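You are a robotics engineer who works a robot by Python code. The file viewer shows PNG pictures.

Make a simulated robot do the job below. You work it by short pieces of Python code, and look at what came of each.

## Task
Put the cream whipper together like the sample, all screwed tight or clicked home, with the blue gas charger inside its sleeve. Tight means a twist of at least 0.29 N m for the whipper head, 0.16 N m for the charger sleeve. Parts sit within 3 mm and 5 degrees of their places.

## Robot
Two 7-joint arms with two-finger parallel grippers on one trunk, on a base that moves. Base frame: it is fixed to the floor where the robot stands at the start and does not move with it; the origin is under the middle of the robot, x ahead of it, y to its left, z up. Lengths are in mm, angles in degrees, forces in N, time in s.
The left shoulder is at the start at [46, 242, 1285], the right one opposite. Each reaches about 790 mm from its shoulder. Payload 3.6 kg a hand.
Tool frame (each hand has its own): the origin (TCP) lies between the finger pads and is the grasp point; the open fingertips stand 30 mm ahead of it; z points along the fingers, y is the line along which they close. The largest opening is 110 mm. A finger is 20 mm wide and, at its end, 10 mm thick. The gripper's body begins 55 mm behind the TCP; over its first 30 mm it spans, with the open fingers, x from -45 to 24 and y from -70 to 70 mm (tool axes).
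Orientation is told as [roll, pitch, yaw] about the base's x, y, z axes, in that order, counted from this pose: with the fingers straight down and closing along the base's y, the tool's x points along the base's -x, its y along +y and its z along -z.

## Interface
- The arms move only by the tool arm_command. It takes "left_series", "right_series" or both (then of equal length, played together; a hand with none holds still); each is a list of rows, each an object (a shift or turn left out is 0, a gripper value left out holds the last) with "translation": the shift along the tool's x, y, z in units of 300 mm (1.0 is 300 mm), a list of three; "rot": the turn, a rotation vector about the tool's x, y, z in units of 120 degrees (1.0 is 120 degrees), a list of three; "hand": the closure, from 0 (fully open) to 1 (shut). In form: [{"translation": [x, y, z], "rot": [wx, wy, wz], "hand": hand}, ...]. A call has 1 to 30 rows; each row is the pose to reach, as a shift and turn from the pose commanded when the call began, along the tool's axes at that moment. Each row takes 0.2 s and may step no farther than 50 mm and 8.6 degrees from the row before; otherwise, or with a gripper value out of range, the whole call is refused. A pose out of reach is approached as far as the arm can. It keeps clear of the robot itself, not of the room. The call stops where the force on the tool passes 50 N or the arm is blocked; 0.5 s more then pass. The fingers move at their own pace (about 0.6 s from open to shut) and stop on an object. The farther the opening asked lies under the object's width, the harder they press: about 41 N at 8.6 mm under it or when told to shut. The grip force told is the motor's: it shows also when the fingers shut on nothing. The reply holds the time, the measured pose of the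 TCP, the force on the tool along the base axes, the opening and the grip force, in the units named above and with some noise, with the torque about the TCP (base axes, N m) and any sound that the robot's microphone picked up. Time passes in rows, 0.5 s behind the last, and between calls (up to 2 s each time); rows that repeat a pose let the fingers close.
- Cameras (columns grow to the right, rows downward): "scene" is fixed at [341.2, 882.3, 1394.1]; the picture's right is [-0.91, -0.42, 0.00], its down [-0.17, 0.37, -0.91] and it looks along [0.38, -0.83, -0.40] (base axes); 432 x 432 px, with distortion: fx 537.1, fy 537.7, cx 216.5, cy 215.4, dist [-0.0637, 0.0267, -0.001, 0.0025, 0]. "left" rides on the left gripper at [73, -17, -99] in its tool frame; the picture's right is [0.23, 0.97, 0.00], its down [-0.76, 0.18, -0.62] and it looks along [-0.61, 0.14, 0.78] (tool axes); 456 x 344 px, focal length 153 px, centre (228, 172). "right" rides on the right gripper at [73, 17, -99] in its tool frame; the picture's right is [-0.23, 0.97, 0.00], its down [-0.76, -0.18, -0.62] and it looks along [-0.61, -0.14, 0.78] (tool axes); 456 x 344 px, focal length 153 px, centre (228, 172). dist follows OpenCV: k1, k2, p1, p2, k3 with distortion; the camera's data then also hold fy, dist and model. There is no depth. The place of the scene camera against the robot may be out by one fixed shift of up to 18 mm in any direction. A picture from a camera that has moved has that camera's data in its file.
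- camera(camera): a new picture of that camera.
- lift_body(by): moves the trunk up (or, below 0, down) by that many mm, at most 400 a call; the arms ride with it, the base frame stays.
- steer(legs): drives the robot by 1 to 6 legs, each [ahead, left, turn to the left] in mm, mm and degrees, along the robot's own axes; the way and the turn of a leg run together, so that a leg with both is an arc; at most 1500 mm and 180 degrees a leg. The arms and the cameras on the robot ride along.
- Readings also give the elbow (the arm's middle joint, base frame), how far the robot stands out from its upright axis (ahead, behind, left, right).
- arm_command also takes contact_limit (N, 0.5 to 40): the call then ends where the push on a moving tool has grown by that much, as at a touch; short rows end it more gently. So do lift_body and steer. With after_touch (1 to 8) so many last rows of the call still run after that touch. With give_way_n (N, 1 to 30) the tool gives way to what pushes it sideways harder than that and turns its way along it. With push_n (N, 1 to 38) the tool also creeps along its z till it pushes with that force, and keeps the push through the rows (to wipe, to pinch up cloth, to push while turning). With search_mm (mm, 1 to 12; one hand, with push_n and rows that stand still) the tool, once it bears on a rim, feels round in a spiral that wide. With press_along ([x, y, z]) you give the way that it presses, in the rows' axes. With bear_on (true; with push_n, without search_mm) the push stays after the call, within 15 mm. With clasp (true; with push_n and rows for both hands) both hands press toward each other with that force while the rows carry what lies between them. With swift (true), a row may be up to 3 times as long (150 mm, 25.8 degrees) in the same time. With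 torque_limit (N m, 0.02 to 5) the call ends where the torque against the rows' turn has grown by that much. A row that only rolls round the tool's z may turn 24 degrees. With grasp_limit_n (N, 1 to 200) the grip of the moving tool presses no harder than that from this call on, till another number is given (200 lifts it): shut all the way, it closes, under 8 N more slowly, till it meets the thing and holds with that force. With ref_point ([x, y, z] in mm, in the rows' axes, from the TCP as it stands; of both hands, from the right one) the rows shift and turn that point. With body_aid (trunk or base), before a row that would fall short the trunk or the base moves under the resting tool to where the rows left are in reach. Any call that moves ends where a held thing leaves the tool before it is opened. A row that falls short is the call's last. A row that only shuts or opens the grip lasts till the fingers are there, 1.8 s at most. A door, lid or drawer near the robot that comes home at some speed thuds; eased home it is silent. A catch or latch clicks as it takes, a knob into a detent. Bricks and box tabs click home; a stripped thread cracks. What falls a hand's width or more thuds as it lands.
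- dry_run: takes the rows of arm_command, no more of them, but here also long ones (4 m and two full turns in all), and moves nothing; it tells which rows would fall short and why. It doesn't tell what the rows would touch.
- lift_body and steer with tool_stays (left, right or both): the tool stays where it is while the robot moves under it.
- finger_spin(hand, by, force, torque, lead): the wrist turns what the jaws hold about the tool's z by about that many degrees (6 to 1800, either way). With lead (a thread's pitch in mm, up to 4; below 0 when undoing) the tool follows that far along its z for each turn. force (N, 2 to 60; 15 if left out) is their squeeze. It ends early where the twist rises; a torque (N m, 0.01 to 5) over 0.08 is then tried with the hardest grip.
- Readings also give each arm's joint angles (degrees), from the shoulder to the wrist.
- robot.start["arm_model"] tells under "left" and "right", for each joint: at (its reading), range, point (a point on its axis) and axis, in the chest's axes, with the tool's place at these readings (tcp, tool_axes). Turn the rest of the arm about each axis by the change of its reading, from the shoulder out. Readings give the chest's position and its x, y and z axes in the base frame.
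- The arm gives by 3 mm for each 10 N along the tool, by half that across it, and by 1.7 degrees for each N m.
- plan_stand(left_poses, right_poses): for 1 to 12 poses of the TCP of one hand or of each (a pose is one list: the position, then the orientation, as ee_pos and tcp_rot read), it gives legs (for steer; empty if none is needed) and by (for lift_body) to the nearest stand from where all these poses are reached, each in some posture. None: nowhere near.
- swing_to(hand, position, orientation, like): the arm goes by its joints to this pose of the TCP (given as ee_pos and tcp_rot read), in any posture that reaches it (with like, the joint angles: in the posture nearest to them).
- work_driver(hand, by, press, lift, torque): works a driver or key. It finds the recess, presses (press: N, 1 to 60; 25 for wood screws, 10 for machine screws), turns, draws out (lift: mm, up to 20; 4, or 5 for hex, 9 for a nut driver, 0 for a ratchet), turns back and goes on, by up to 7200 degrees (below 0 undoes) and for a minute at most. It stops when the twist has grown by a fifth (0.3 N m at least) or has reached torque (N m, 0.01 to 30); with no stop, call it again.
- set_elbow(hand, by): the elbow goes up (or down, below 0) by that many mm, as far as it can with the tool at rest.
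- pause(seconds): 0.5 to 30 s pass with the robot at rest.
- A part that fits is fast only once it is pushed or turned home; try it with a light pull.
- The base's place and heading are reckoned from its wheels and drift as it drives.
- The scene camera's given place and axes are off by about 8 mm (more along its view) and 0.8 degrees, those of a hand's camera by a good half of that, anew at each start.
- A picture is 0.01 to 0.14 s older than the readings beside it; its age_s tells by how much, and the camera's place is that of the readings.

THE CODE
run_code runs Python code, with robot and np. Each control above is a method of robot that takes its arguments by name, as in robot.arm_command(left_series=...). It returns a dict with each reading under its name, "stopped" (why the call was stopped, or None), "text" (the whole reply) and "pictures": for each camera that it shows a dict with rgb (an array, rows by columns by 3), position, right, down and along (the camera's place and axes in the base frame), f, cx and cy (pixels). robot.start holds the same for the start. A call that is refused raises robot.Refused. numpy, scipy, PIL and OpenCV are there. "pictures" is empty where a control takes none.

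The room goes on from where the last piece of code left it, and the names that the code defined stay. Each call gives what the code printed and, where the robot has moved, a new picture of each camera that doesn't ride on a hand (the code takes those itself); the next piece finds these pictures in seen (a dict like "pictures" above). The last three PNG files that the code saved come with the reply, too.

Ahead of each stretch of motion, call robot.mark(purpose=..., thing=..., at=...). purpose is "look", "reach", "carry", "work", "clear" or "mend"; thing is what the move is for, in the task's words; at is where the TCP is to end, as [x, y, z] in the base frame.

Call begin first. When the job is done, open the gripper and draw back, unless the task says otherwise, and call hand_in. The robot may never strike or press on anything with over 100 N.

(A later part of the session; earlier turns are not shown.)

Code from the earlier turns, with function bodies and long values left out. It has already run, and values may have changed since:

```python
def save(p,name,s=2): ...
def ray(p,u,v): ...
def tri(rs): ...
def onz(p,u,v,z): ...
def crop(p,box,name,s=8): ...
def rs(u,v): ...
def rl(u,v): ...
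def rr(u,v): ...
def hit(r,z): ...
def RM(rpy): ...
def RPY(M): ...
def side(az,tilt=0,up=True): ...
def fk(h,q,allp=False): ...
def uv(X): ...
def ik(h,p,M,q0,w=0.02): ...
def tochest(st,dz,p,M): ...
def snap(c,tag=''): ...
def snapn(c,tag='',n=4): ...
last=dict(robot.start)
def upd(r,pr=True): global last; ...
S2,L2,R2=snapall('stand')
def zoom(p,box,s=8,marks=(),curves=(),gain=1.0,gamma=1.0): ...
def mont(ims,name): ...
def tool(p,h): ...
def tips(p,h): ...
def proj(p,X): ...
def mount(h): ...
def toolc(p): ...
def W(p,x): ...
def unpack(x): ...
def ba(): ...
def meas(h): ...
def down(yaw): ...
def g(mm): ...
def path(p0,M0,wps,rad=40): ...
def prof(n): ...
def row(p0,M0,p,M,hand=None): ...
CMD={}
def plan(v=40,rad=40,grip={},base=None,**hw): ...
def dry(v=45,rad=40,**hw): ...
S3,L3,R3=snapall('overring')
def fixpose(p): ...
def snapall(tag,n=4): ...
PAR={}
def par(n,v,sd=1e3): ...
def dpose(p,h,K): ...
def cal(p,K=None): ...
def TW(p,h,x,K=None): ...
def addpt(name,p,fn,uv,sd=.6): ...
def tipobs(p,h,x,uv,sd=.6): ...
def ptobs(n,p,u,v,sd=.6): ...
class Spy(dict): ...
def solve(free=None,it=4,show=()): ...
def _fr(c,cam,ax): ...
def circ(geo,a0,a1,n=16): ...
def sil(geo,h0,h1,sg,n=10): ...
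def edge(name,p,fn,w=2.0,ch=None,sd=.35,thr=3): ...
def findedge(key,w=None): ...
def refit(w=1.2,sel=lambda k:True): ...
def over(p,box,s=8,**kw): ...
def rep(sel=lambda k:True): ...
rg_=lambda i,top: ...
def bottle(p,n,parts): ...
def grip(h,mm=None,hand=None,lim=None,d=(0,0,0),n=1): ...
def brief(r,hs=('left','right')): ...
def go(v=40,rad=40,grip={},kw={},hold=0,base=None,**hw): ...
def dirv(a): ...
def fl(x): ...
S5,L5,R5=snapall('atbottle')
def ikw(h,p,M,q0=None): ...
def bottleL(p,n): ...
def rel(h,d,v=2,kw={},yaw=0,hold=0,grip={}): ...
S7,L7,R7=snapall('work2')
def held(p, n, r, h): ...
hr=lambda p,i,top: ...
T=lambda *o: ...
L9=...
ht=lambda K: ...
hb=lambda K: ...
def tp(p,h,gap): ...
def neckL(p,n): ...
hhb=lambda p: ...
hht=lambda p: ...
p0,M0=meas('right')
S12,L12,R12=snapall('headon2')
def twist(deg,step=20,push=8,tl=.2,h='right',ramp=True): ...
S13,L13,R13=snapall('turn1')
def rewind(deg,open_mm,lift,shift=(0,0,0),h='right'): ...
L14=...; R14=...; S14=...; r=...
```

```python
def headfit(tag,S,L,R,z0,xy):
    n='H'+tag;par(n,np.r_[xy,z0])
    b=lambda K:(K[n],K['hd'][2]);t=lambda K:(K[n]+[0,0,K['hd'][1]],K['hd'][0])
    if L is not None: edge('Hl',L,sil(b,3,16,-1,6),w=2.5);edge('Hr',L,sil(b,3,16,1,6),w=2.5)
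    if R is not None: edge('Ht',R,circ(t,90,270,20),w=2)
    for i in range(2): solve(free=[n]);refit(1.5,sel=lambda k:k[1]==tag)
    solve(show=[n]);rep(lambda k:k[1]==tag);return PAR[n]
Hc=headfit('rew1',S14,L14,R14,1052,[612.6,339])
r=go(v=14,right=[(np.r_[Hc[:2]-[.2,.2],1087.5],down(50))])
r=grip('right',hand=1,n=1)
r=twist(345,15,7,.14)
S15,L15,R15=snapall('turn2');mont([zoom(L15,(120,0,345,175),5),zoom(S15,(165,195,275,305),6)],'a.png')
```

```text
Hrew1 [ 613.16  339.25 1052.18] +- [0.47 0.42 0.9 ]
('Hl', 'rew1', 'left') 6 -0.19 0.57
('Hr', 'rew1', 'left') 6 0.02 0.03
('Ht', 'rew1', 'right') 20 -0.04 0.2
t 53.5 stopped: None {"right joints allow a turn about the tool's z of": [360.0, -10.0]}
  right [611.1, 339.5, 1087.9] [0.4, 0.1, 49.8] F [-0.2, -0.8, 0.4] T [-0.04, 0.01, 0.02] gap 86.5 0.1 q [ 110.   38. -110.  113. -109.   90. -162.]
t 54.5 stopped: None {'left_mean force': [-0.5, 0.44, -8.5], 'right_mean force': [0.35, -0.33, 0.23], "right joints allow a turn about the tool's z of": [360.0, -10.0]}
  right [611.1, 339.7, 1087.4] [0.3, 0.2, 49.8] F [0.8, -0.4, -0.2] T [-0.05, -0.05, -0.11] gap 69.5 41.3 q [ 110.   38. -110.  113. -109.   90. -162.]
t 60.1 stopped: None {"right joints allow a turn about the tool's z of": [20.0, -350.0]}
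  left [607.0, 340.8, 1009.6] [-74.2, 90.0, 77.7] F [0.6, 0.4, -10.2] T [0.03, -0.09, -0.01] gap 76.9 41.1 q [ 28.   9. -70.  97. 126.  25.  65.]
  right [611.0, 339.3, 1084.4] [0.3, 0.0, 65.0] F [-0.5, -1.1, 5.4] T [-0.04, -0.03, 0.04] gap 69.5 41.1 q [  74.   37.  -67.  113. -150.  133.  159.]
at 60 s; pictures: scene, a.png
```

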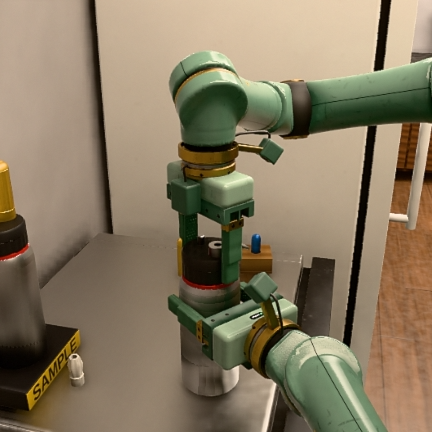

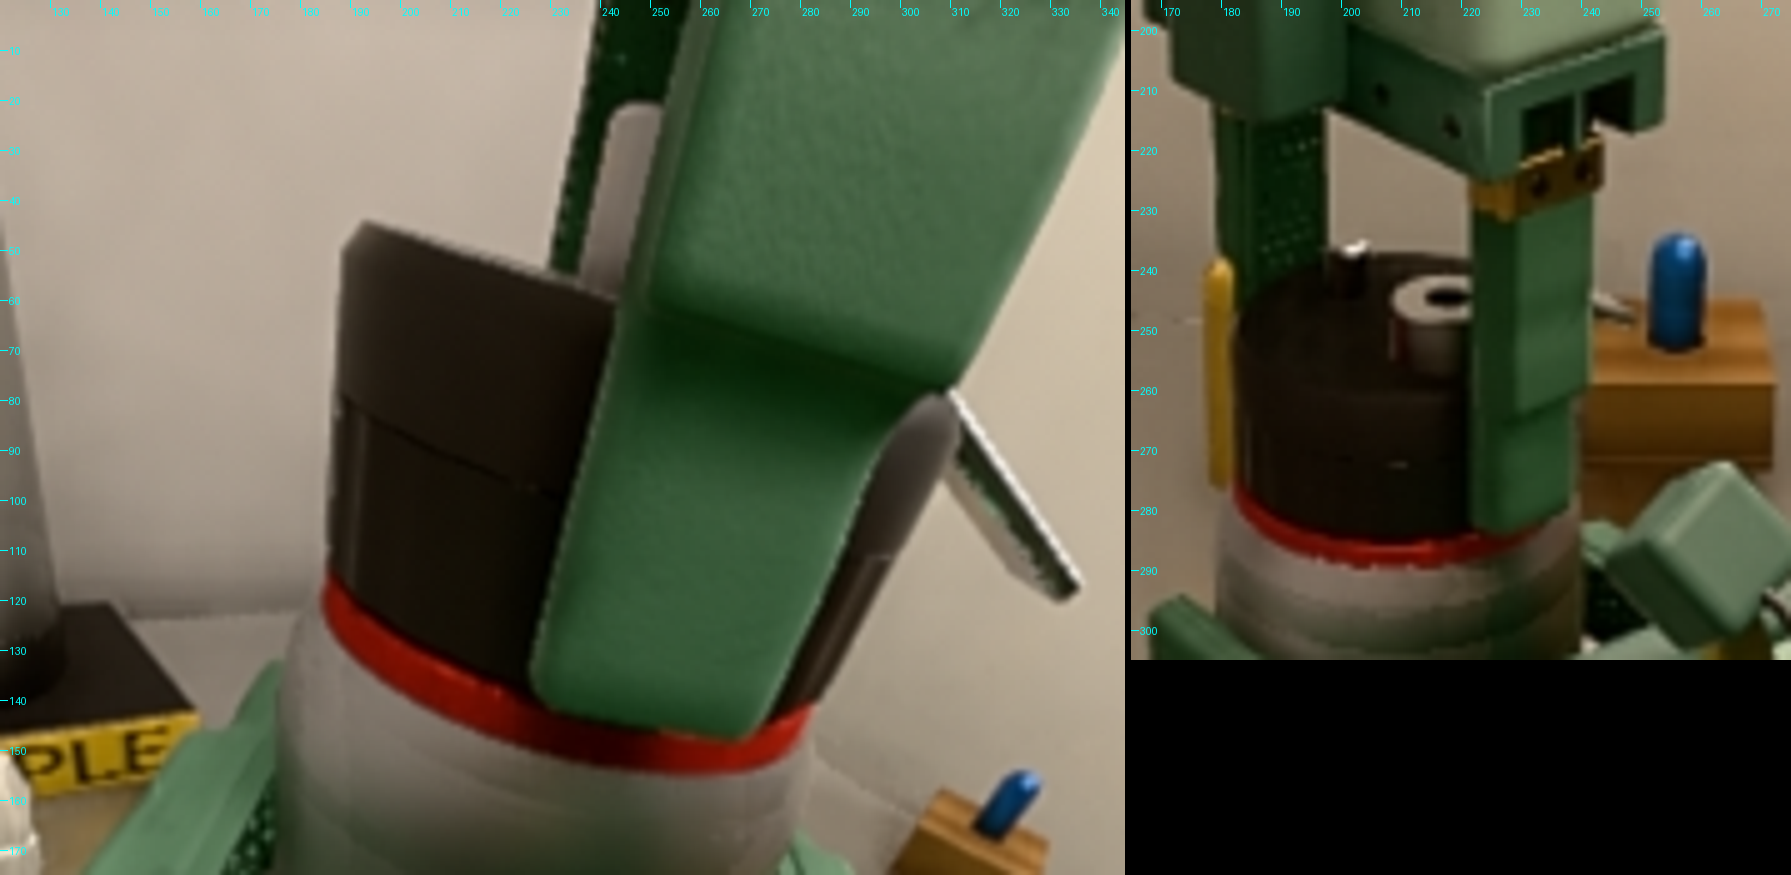

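```python
mont([zoom(p,(178,100,232,155),10,gamma=.55) for p in (L12,L14,L15)],'a.png')
for p,u,v in((L12,194.5,33.3),(L13,193.5,38),(L14,193.5,39),(L15,193,44)):
    o,d=ray(cal(p),u,v);t=(([612.5,339]-o[:2])@d[:2])/(d[:2]@d[:2]);print((o+t*d).round(1))
```

```text
[ 623.   370.5 1087.1]
[ 622.9  370.5 1085.2]
[ 622.7  370.6 1084.9]
[ 622.6  369.8 1083.5]
at 60 s; pictures: a.png
```

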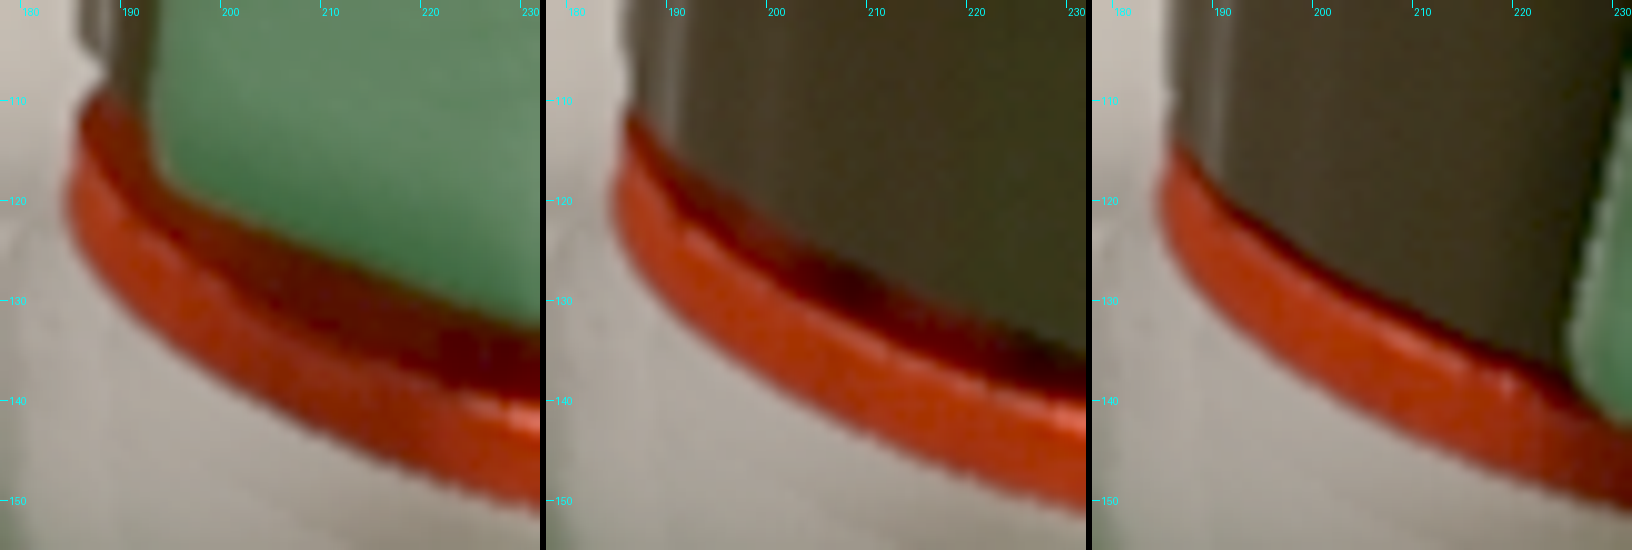

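```python
pH,MH=meas('right')
r=rewind(335,86,33)
r=go(v=14,right=[(np.r_[pH[:2]+[.4,-.2],1085.3],down(40))])
r=grip('right',hand=1,n=1)
r=twist(240,9,6,.14)
S16,L16,R16=snapall('turn3');mont([zoom(L16,(120,0,345,175),5),zoom(S16,(165,195,275,305),6)],'a.png')
```

```text
t 65.0 stopped: None {"right joints allow a turn about the tool's z of": [360.0, -20.0]}
  left [607.3, 340.7, 1009.7] [-19.6, 89.8, 132.4] F [-0.4, -0.4, -9.0] T [-0.01, -0.06, 0.01] gap 76.9 40.7 q [ 28.   9. -70.  97. 127.  26.  65.]
  right [613.2, 338.4, 1115.4] [0.3, 0.3, 40.1] F [-0.8, -0.1, -0.2] T [0.0, 0.0, -0.01] gap 86.4 0.1 q [ 113.   38. -108.  113. -107.   94. -155.]
t 66.2 stopped: None {"right joints allow a turn about the tool's z of": [350.0, -20.0]}
  right [611.0, 339.3, 1084.9] [0.3, -0.1, 40.0] F [-0.2, -0.2, -0.4] T [-0.01, -0.04, -0.03] gap 86.4 0.1 q [ 109.   38. -110.  113. -110.   90. -152.]
t 67.2 stopped: None {'left_mean force': [-1.31, 1.88, -8.19], 'right_mean force': [1.49, -1.96, 1.07], "right joints allow a turn about the tool's z of": [350.0, -20.0]}
  right [610.9, 339.6, 1085.4] [-0.4, 0.0, 40.0] F [1.7, -1.6, 1.3] T [-0.09, -0.1, -0.03] gap 69.4 40.8 q [ 110.   37. -110.  113. -110.   91. -152.]
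t 73.6 stopped: None {"right joints allow a turn about the tool's z of": [110.0, -260.0]}
  left [606.7, 341.4, 1009.9] [-33.5, 89.7, 118.6] F [-1.0, 4.1, -7.3] T [0.17, 0.2, 0.05] gap 76.9 41.1 q [ 28.   9. -70.  97. 127.  26.  65.]
  right [610.3, 339.6, 1084.6] [0.0, 0.2, 159.8] F [1.5, -2.9, 2.8] T [-0.1, -0.08, -0.04] gap 69.4 41.1 q [  86.   39.  -82.  113. -134.  117.   76.]
at 74 s; pictures: scene, a.png
```

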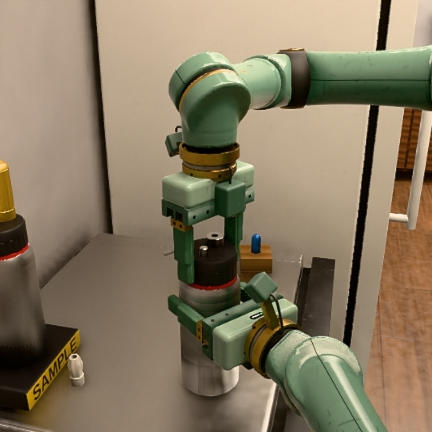

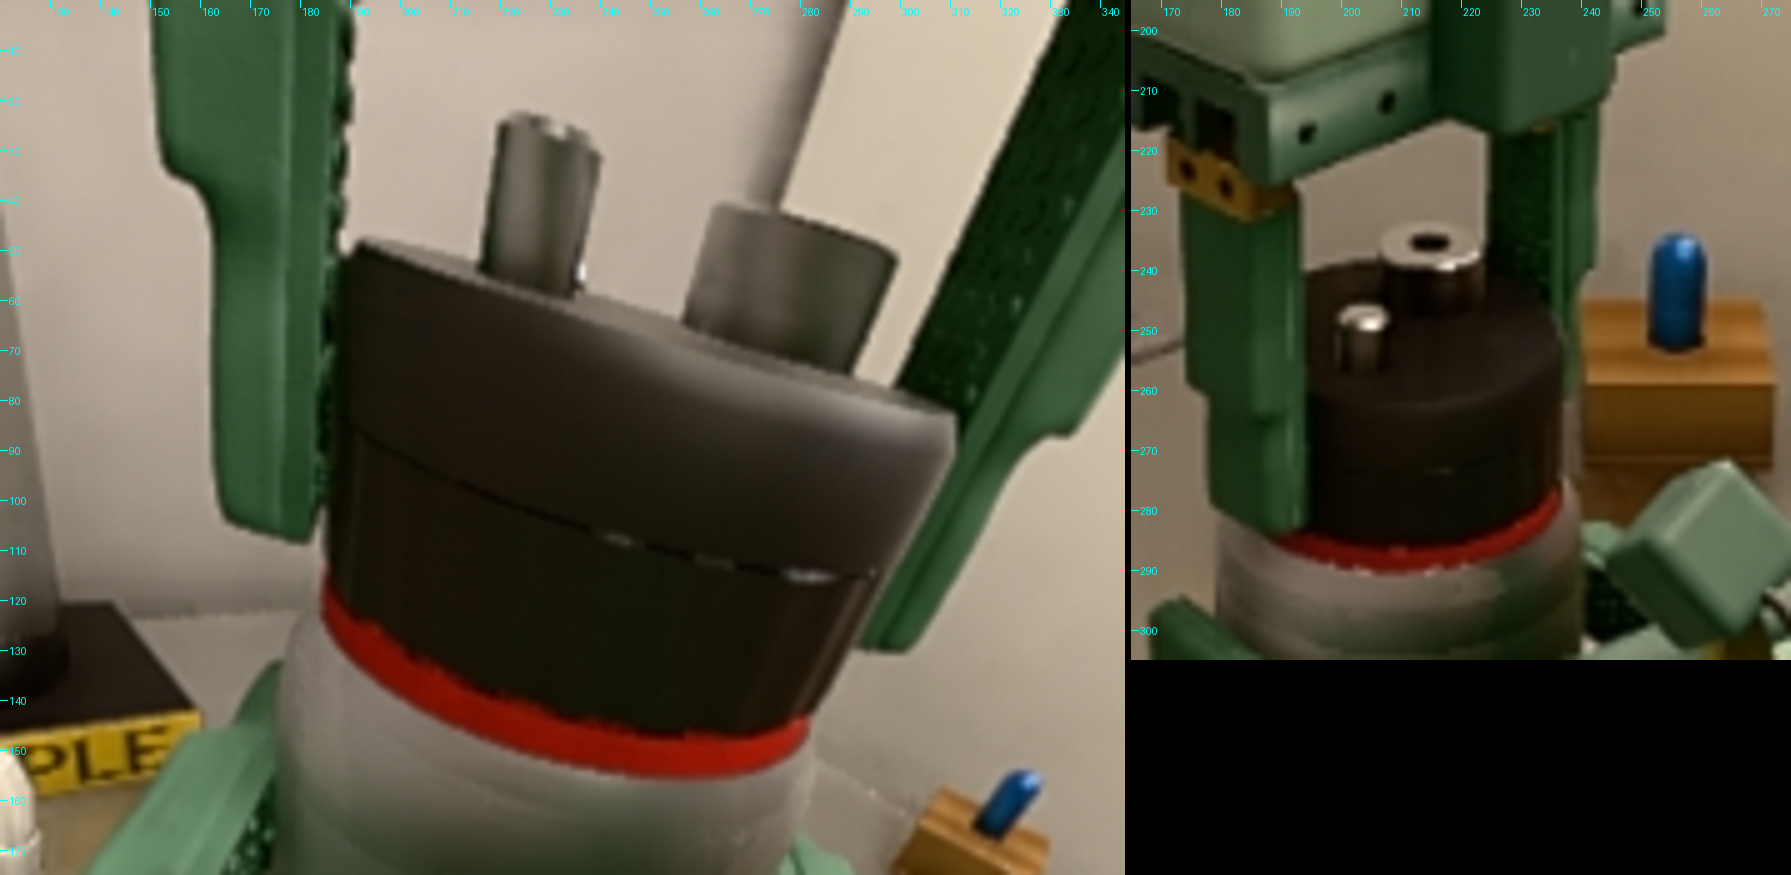

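```python
r=twist(100,4,6,.36)
S17,L17,R17=snapall('turn4');mont([zoom(L17,(120,0,345,175),5),zoom(S17,(165,195,275,305),6)],'a.png')
```

```text
t 79.5 stopped: None {"right joints allow a turn about the tool's z of": [10.0, -360.0]}
  left [606.7, 341.2, 1009.9] [-43.8, 89.8, 108.2] F [-0.3, 4.2, -7.8] T [-0.05, -0.27, -0.1] gap 76.9 40.8 q [ 28.   9. -70.  97. 127.  26.  65.]
  right [610.2, 338.4, 1083.9] [-0.5, 0.1, 60.0] F [1.3, -4.0, 6.9] T [0.07, 0.15, 0.04] gap 69.4 40.9 q [  74.   36.  -67.  113. -152.  135.  163.]
at 79 s; pictures: scene, a.png
```

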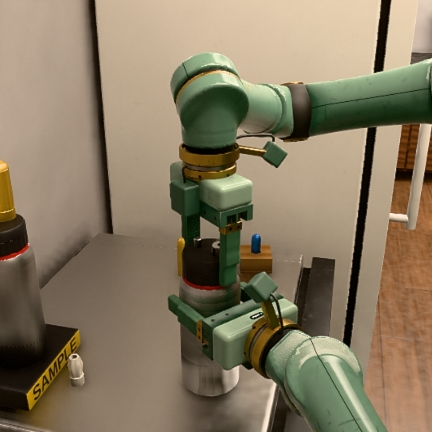

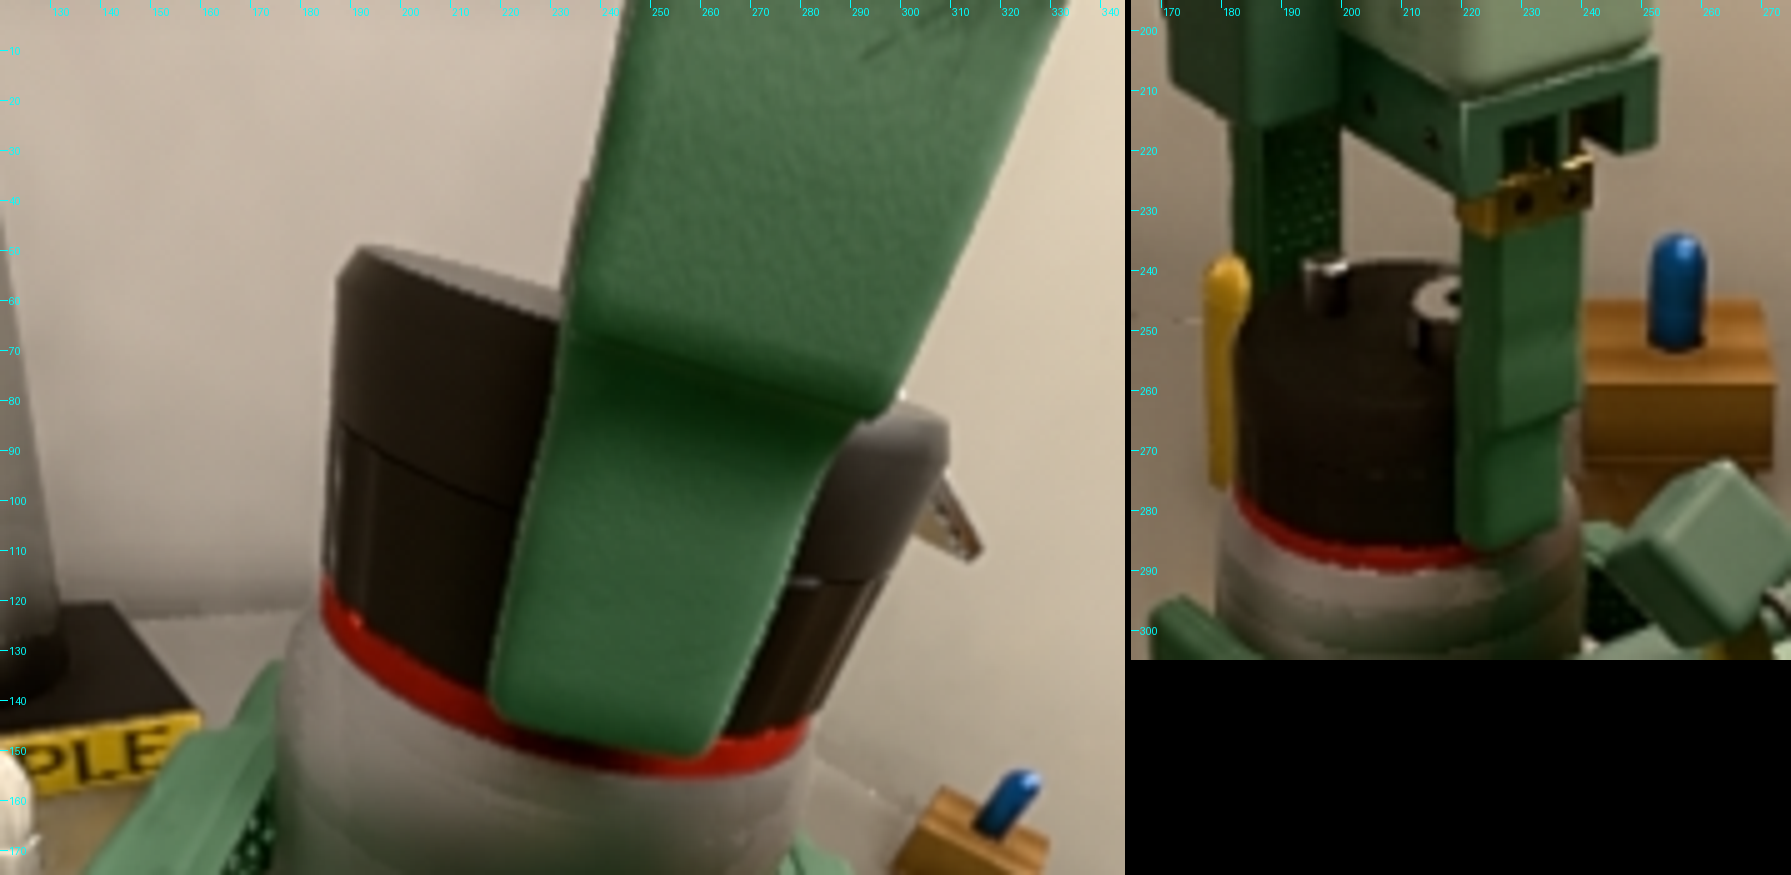

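```python
r=rewind(338,86,33)
r=go(v=14,right=[([611.7,338.6,1084],down(38))])
r=grip('right',hand=1,n=1)
r=twist(170,6.5,6,.25)
S18,L18,R18=snapall('turn5');mont([zoom(L18,(120,0,345,175),5),zoom(S18,(165,195,275,305),6)],'a.png')
```

```text
t 84.3 stopped: None {"right joints allow a turn about the tool's z of": [350.0, -20.0]}
  left [607.4, 340.5, 1009.8] [-28.8, 89.6, 123.2] F [0.9, -0.6, -5.8] T [0.08, 0.04, 0.01] gap 76.9 41.1 q [ 29.   9. -70.  97. 127.  26.  65.]
  right [610.4, 340.9, 1114.3] [-0.3, -0.1, 37.8] F [0.6, 0.3, 0.1] T [-0.01, 0.0, 0.02] gap 86.5 0.0 q [ 113.   38. -108.  113. -107.   93. -152.]
t 85.6 stopped: None {"right joints allow a turn about the tool's z of": [350.0, -20.0]}
  right [611.8, 338.3, 1084.1] [0.3, -0.2, 38.1] F [0.0, -0.2, 0.1] T [0.03, 0.05, 0.01] gap 86.5 0.2 q [ 109.   38. -110.  113. -110.   90. -150.]
t 86.5 stopped: None {'left_mean force': [0.52, -1.11, -6.91], 'right_mean force': [-0.63, 1.37, -0.03], "right joints allow a turn about the tool's z of": [350.0, -20.0]}
  right [611.6, 338.4, 1084.4] [0.2, -0.1, 38.2] F [0.2, 1.7, 0.1] T [0.13, 0.13, 0.04] gap 69.3 41.0 q [ 109.   38. -110.  113. -110.   90. -150.]
t 89.0 stopped: stopped in row 11 (right hand): the torque grew by the amount asked; the commanded pose is now the measured one {"right joints allow a turn about the tool's z of": [310.0, -70.0]}
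  left [608.3, 340.6, 1009.4] [-75.1, 89.8, 77.5] F [-1.3, -1.0, -8.4] T [0.17, 0.15, 0.41] gap 76.9 41.4 q [ 28.   9. -70.  97. 126.  26.  65.]
  right [611.4, 338.7, 1084.1] [0.2, -0.2, -7.4] F [1.1, 1.2, 0.3] T [-0.03, -0.19, -0.41] gap 69.3 41.0 q [ 106.   39. -106.  114. -113.   94. -106.]
at 89 s; pictures: scene, a.png
```

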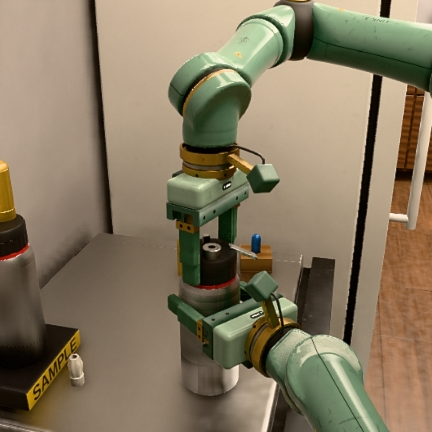

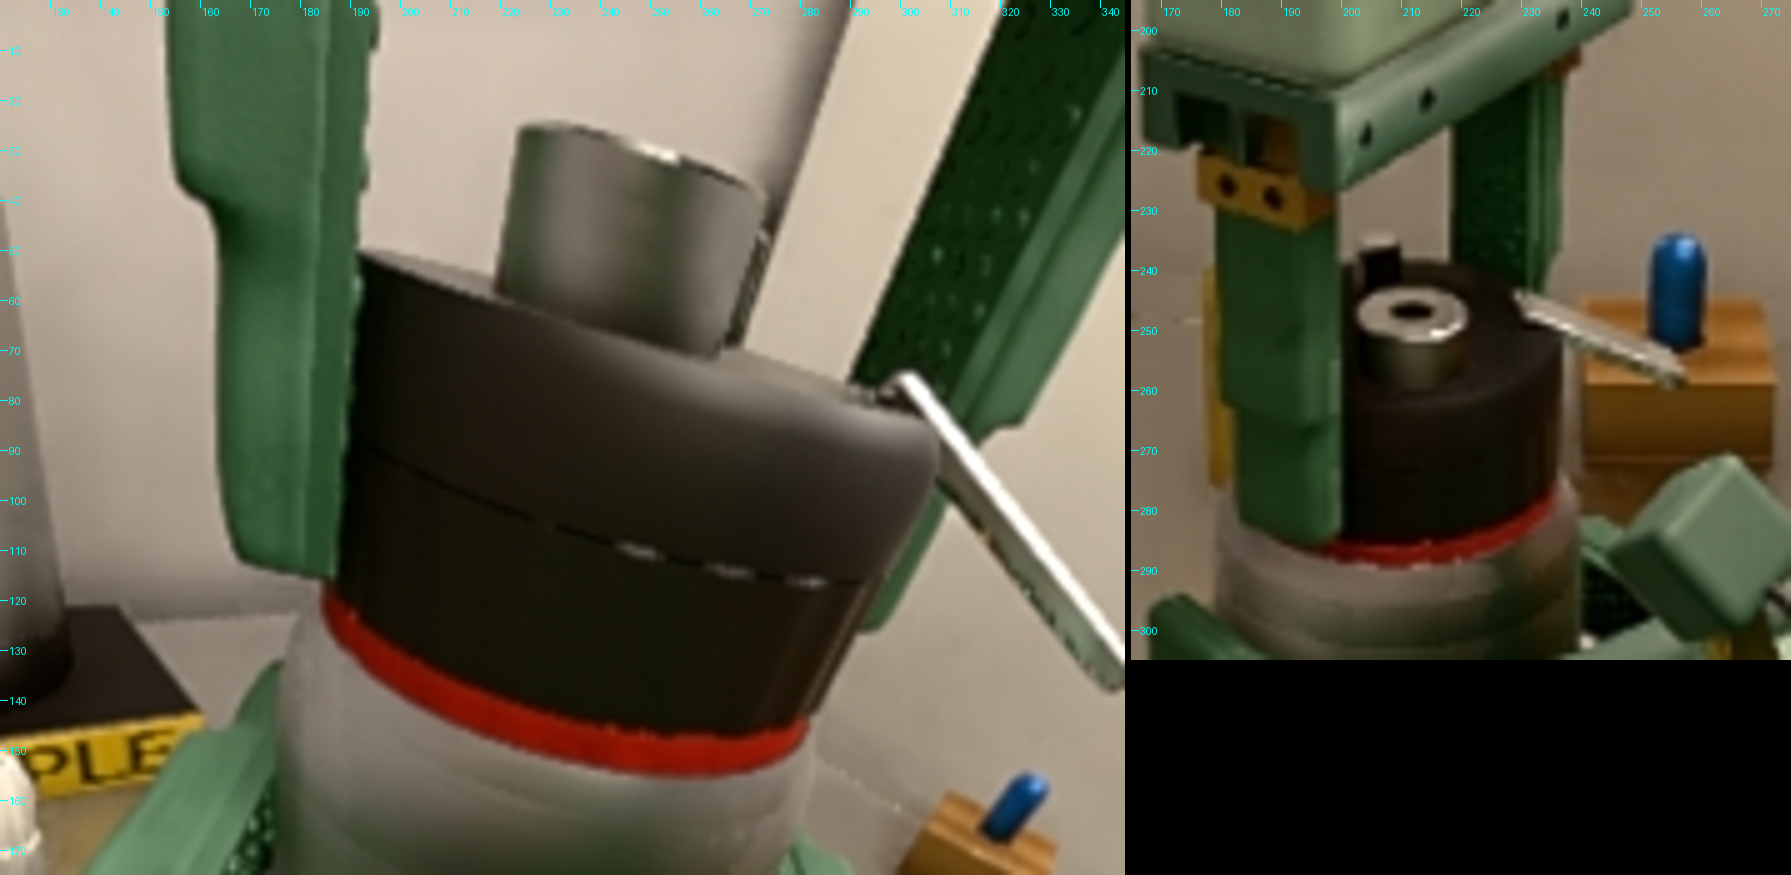

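```python
r=twist(3.2,1.2,0,0)
```

```text
t 90.2 stopped: None {"right joints allow a turn about the tool's z of": [300.0, -70.0]}
  left [608.2, 340.5, 1009.4] [-62.8, 89.7, 88.2] F [1.2, -0.2, -8.8] T [-0.08, -0.18, -0.45] gap 76.9 40.8 q [ 29.  10. -70.  97. 127.  25.  65.]
  right [611.4, 339.0, 1083.5] [0.1, -0.2, -8.9] F [-0.5, 0.5, 3.1] T [0.03, 0.07, 0.47] gap 69.3 41.0 q [ 106.   39. -106.  114. -114.   94. -104.]
at 90 s; pictures: scene
```

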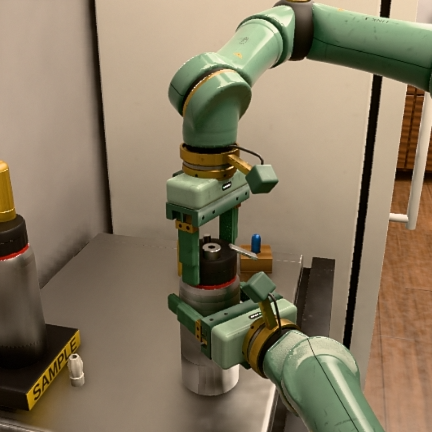

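```python
print(r['text'])
mont([zoom(S7,(58,345,95,395),14,gamma=.9),zoom(L9,(100,140,140,185),16),zoom(L3,(160,130,195,170),16)],'a.png')
par('smp',[857,444]);sg=lambda K:(np.r_[K['smp'],1000],K['rb'][0])
edge('s_l',L9,sil(sg,-40,40,-1),w=6);edge('s_r',L9,sil(sg,-40,40,1),w=6);edge('s_l',L3,sil(sg,-40,40,-1),w=5);edge('s_r',L3,sil(sg,-40,40,1),w=5);edge('s_r',S7,sil(sg,-40,40,1),w=6);edge('s_l',L5,sil(sg,0,40,-1),w=7);edge('s_r',L5,sil(sg,0,40,1),w=7)
for i in range(3): solve(free=['smp']);refit(4,sel=lambda k:k[0][:2]=='s_')
solve(free=['smp'],show=['smp']);rep(lambda k:k[0][:2]=='s_')
mont([over(L9,(20,0,170,190),4),over(S7,(0,150,100,400),3),over(L5,(50,0,200,190),4)],'b.png')
```

```text
t: 90.2
left_ee_pos: [608.2, 340.5, 1009.4]
left_tcp_rot: [-62.8, 89.7, 88.2]
left_contact_force: [1.2, -0.2, -8.8]
left_ft_torque: [-0.08, -0.18, -0.45]
left_finger_gap: 76.9
left_finger_force: 40.8
left_joint angles: [29.1, 9.5, -70.1, 97.0, 127.4, 24.7, 65.3]
left_elbow: [240.6, 643.4, 1001.0]
right_ee_pos: [611.4, 339.0, 1083.5]
right_tcp_rot: [0.1, -0.2, -8.9]
right_contact_force: [-0.5, 0.5, 3.1]
right_ft_torque: [0.03, 0.07, 0.47]
right_finger_gap: 69.3
right_finger_force: 41.0
right_joint angles: [105.7, 38.8, -105.8, 113.6, -113.6, 94.0, -104.3]
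right_elbow: [606.0, 52.5, 1328.2]
right joints allow a turn about the tool's z of: [300.0, -70.0]
trunk travel left (down, up): [-399.0, 365.0]
robot x, y, heading: [169.0, 325.9, 21.8]
stands out: [474.0, 324.0, 327.0, 484.0]
chest position: [194.7, 335.1, 1285.4]
chest axes: [[0.9251, 0.3724, -0.0747], [-0.3734, 0.9277, 0.0003], [0.0694, 0.0276, 0.9972]]
smp [863.83 439.87] +- [0.29 0.09]
('s_l', 'overhead', 'left') 10 0.13 0.3
('s_r', 'overhead', 'left') 10 0.18 0.1
('s_l', 'overring', 'left') 10 -0.09 0.24
('s_r', 'overring', 'left') 10 0.03 0.13
('s_r', 'work2', 'scene') 10 -0.31 1.04
('s_l', 'atbottle', 'left') 10 -0.16 0.2
('s_r', 'atbottle', 'left') 10 -0.06 0.2
at 90 s; pictures: a.png, b.png
```

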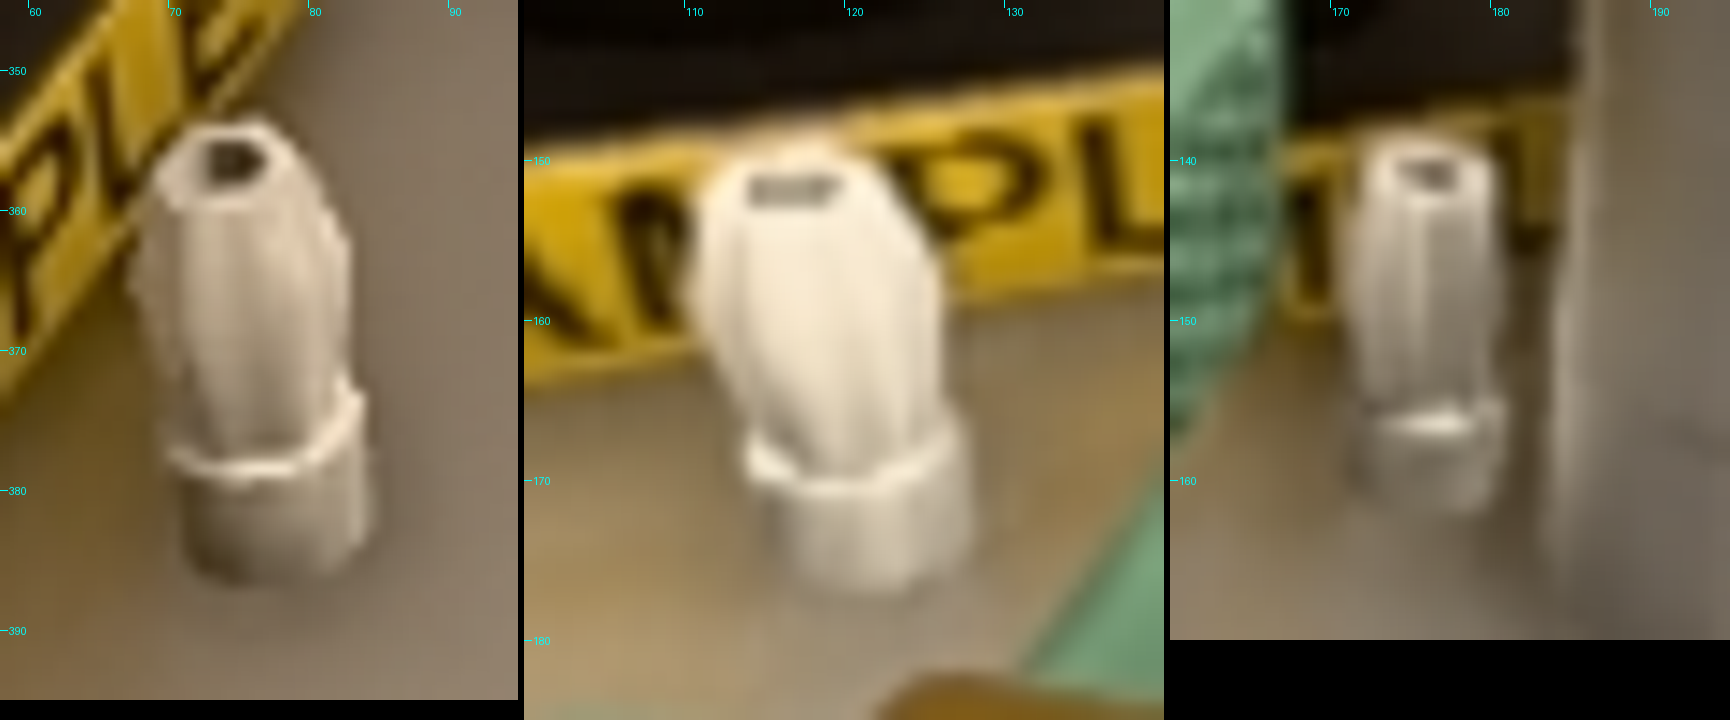

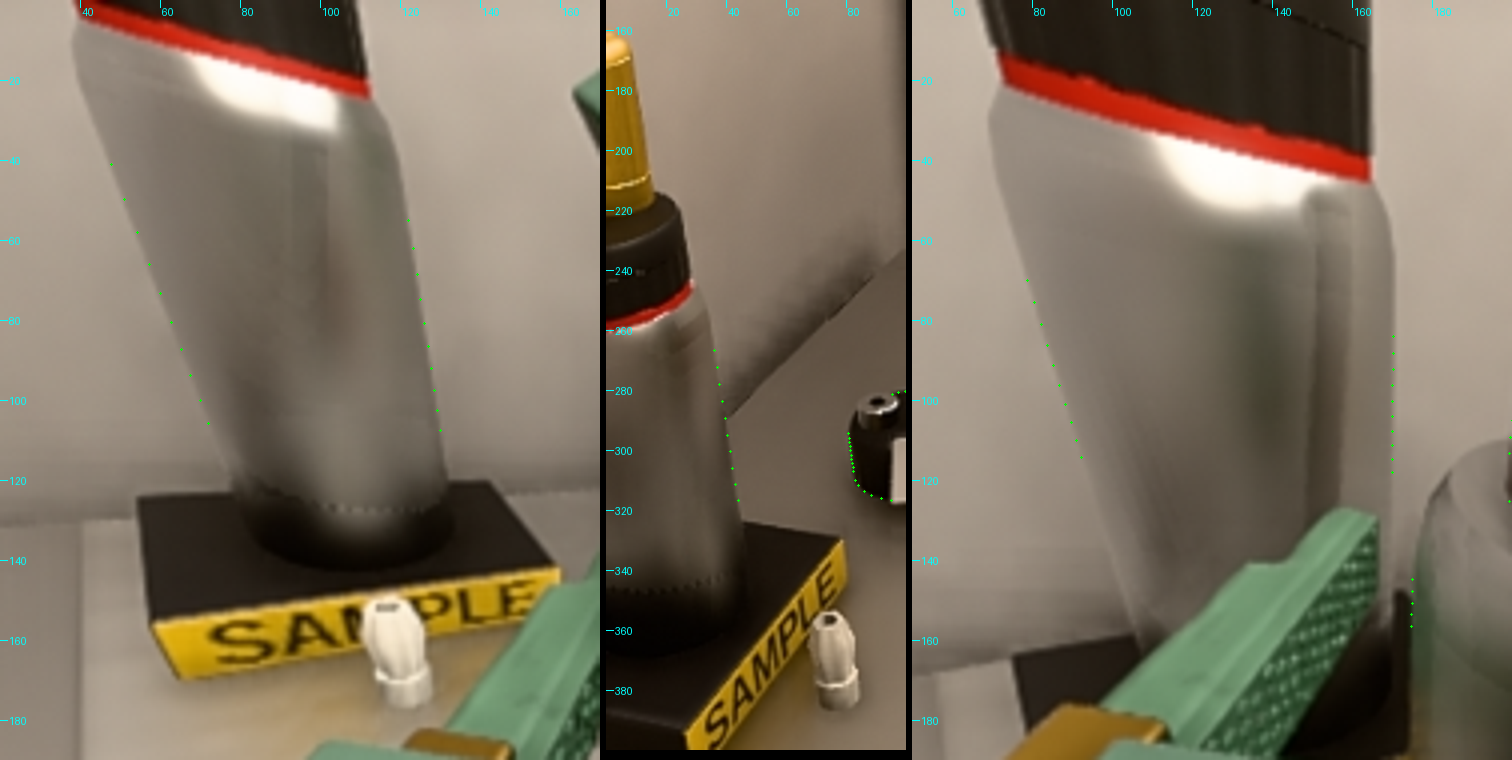

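```python
robot.mark(purpose='clear',thing='whipper head',at=[611,339,1150])
p0,M0=meas('right')
rows=[{'hand':g(88)}]+[row(p0,M0,p0+[0,0,66*s],M0) for s in prof(4)]
r=upd(robot.arm_command(right_series=rows),False);brief(r);CMD['right']=None
S19,L19,R19=snapall('headdone')
mont([zoom(L19,(170,0,345,175),5),zoom(S19,(175,220,265,300),9,gamma=.7)],'a.png');zoom(R19,(170,60,300,190),8,gamma=.7).save('b.png')
ptobs('noztop',L9,116.8,151.8,.35);ptobs('noztop',S2,74.8,356.4,.35);ptobs('noztop',L3,176.2,140.8,.35)
solve(show=['noztop'])
def lean(yaw,t): return RM([0,-t,yaw])
print(lean(-10,10)[:,2])
NZ=PAR['noztop'].copy()
for y in (5,-10,-20): print(y,ikw('right',[NZ[0],NZ[1],915],lean(y,10)),ikw('right',[NZ[0]-20,NZ[1],1050],lean(y,10)))
```

```text
t 91.8 stopped: None {"right joints allow a turn about the tool's z of": [310.0, -60.0]}
  left [607.8, 340.9, 1009.4] [-50.9, 89.7, 100.7] F [-0.4, -0.3, -8.0] T [-0.02, -0.02, -0.01] gap 76.9 40.6 q [ 29.   9. -70.  97. 127.  25.  65.]
  right [609.8, 337.5, 1151.3] [0.1, -0.2, -9.9] F [0.2, -0.4, -1.0] T [0.01, 0.01, 0.01] gap 88.4 0.1 q [ 114.   39. -103.  113. -108.  101. -108.]
noztop [774.25 427.27 923.61] +- [0.86 0.54 0.76]
[ 0.17101007 -0.03015369 -0.98480775]
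5 (array([  83.,   11., -109.,   52., -115.,   72., -137.]), np.float64(0.0), array([ 598.,  200., 1215.])) (array([ 100.,   18., -109.,   72., -114.,   86., -134.]), np.float64(0.0), array([ 612.,  165., 1304.]))
-10 (array([  83.,    9., -109.,   49., -116.,   76., -124.]), np.float64(0.0), array([ 594.,  210., 1213.])) (array([ 100.,   17., -109.,   70., -115.,   89., -121.]), np.float64(0.0), array([ 611.,  174., 1303.]))
-20 (array([  83.,    8., -109.,   47., -117.,   78., -116.]), np.float64(0.0), array([ 591.,  218., 1212.])) (array([  99.,   15., -109.,   68., -116.,   91., -113.]), np.float64(0.0), array([ 610.,  180., 1302.]))
at 92 s; pictures: scene, a.png, b.png
```

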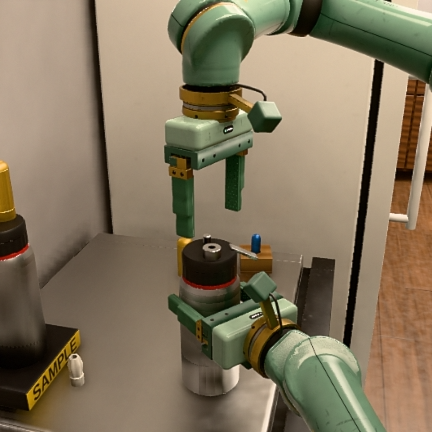

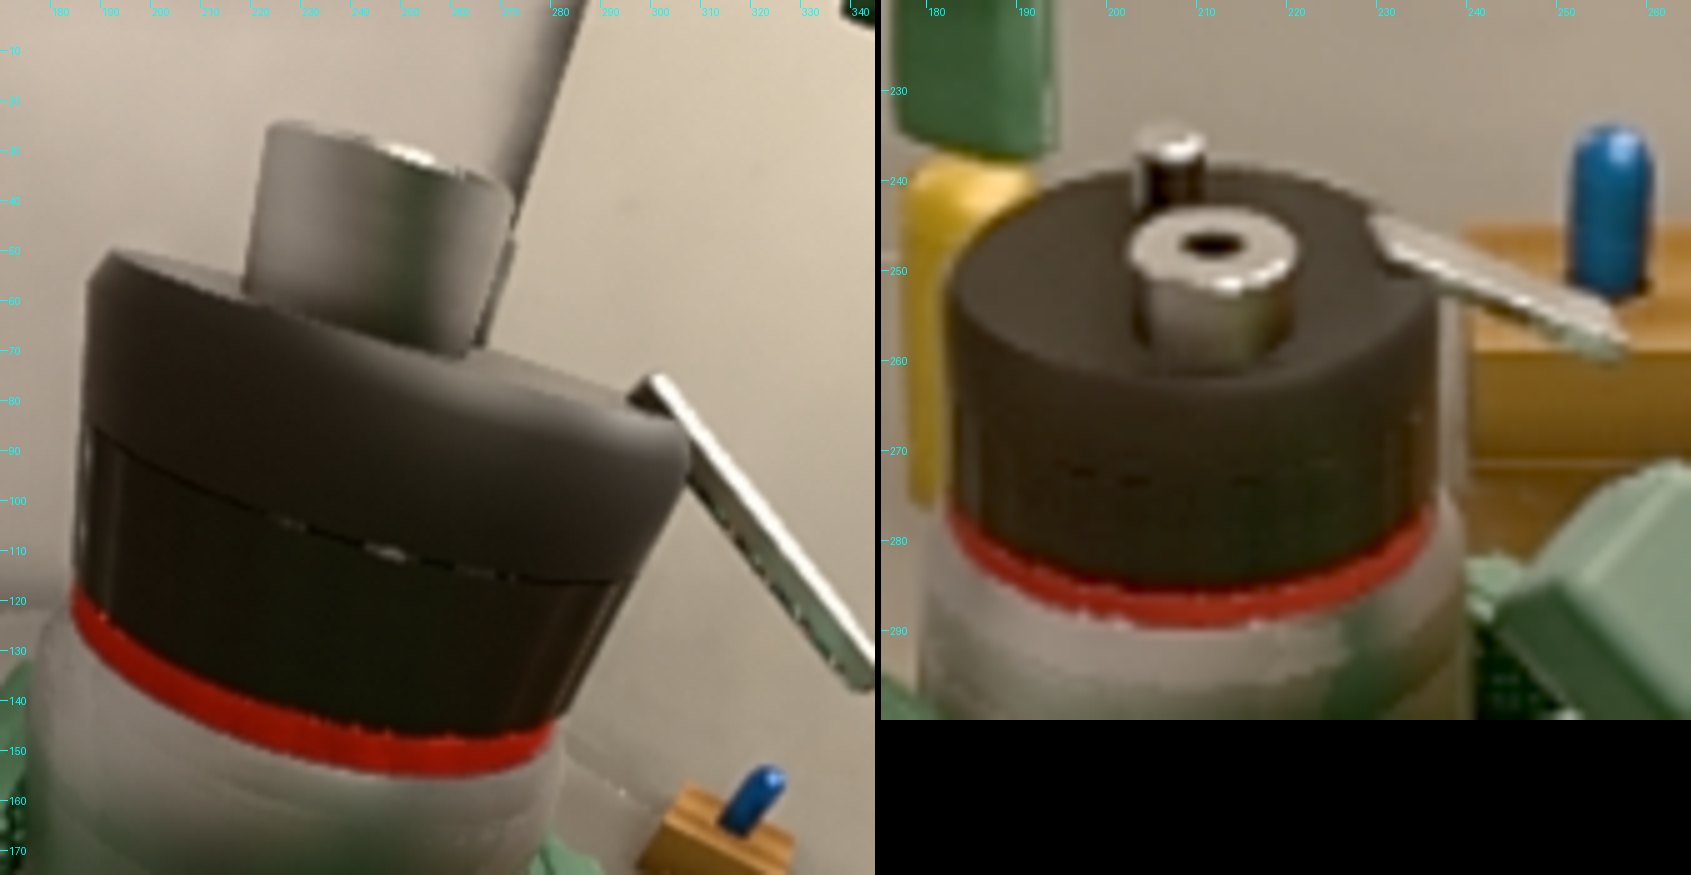

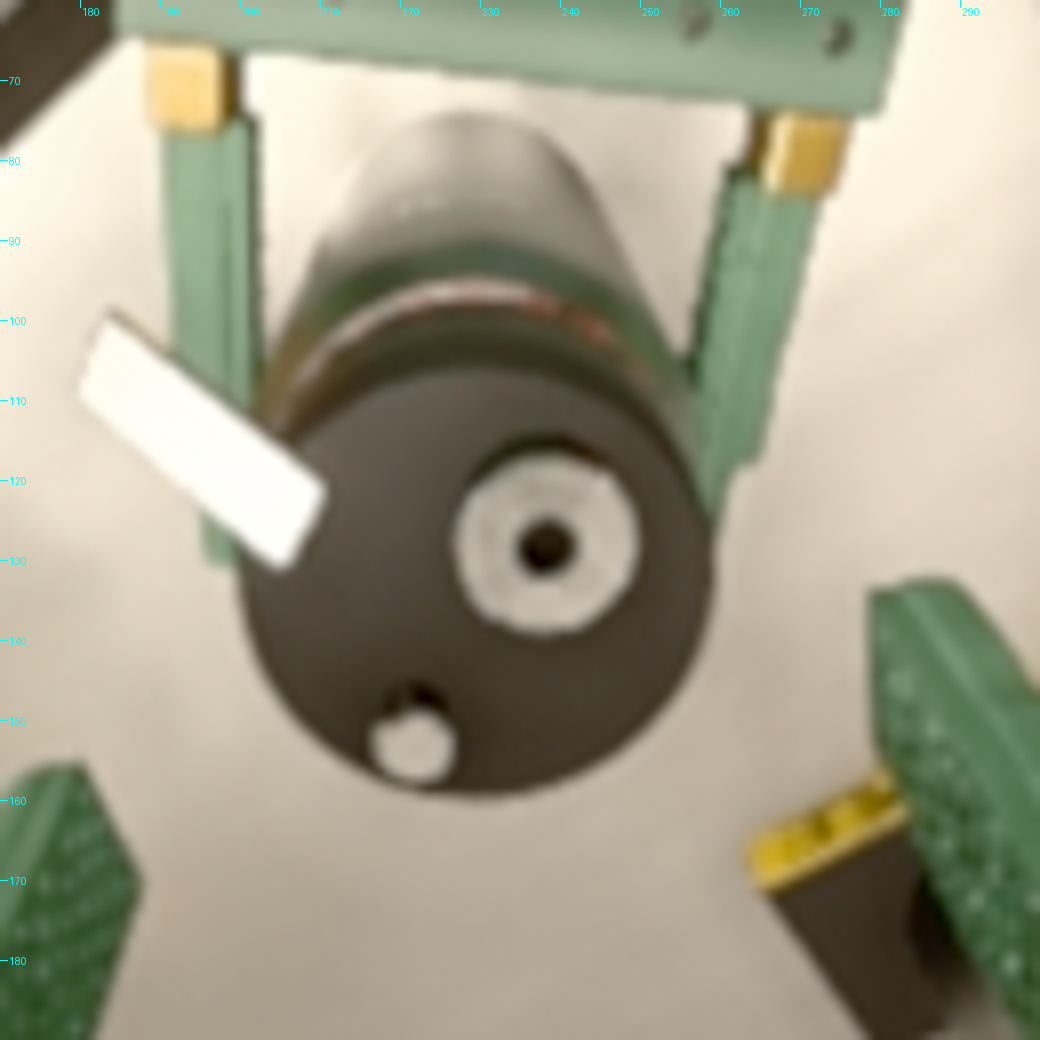

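```python
par('inl',T((S19,211.7,247.1),(R19,238.3,128.3))[0]);par('spt',T((S19,206.9,235.7),(R19,221.7,153))[0])
ptobs('inl',S19,211.7,247.1,.3);ptobs('inl',R19,238.3,128.3,.3);ptobs('spt',S19,206.9,235.7,.35);ptobs('spt',R19,221.7,153,.3)
par('ri',11.3);ig=lambda K:(K['inl'],K['ri'][0])
edge('i_l',L19,sil(ig,-10,-3,-1,6),w=3);edge('i_r',L19,sil(ig,-10,-3,1,6),w=2);edge('i_t',R19,circ(lambda K:(K['inl']-[0,0,.8],K['ri'][0]),90,270,12),w=1.5)
Hc=headfit('headdone',S19,L19,R19,1048,[612,338.5])
solve(show=['inl','spt','ri','scene','left','right'])
def armclear(p,M,obst):
    Cc=np.array(last['chest axes']).T;cc=np.array(last['chest position'])
    q=np.array(last['right_joint angles']) if p is None else ikw('right',p,M)[0];pts=fk('right',q,True)[2]@Cc.T+cc
    a=pts[4]+(pts[4]-pts[5])*.47;line=a+np.outer(np.linspace(0,1,30),pts[5]-a)
    return [round(float(np.linalg.norm(line-o,axis=1).min())) for o in obst]
MN=lean(-10,10);NZ=PAR['noztop'].copy();NG=np.r_[NZ[:2],902]-14*MN[:,2];print('grasp',NG)
print(armclear(NG,MN,[PAR['spt'],[645,335,1082],[640,320,1082]]))
w=[([742,430,1135],MN),(NG-MN[:,2]*62,MN)]
d=dry(v=40,rad=60,right=w)
if 'every row is in reach' in d['text']:
    robot.mark(purpose='reach',thing='nozzle',at=fl(NG))
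    r=go(v=38,rad=55,grip={'right':(40,.25)},right=w)
    S20,L20,R20=snapall('overnoz');save(L20,'left.png');zoom(R20,(170,90,300,215),8).save('b.png');print(last['right_elbow'],armclear(None,None,[PAR['spt'],[645,335,1082]]))
```

```text
Hheaddone [ 612.03  338.84 1049.05] +- [0.49 0.41 1.08]
('i_r', 'headdone', 'left') 6 -0.02 0.13
('i_t', 'headdone', 'right') 12 0.06 0.24
('Hl', 'headdone', 'left') 6 0.06 0.09
('Hr', 'headdone', 'left') 6 0.0 0.04
('Ht', 'headdone', 'right') 17 0.03 0.51
inl [ 602.35  351.56 1092.74] +- [0.42 0.46 0.58]
spt [ 622.87  323.32 1091.74] +- [0.58 0.65 0.73]
ri [11.94] +- [0.22]
scene [-3.85  4.16 10.22  0.54 -0.42 -0.12] +- [0.82 0.88 1.   0.07 0.06 0.06]
left [ 2.19 -1.31 -1.94  0.02  0.31 -0.27] +- [0.34 0.36 0.39 0.1  0.08 0.09]
right [-1.33 -4.96  4.92 -0.1  -0.05  0.38] +- [0.35 0.38 0.4  0.13 0.11 0.11]
grasp [771.86192617 427.64015813 915.78730854]
[89, 80, 85]
11 every row is in reach
t 94.6 stopped: None {"right joints allow a turn about the tool's z of": [310.0, -50.0]}
  right [762.3, 430.1, 972.4] [0.2, -10.0, -10.1] F [-0.9, -0.3, 0.1] T [0.0, -0.01, 0.02] gap 39.5 0.1 q [  91.   14. -110.   62. -116.   81. -120.]
[604.7, 189.7, 1255.2] [129, 125]
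at 95 s; pictures: scene, left.png, b.png
```

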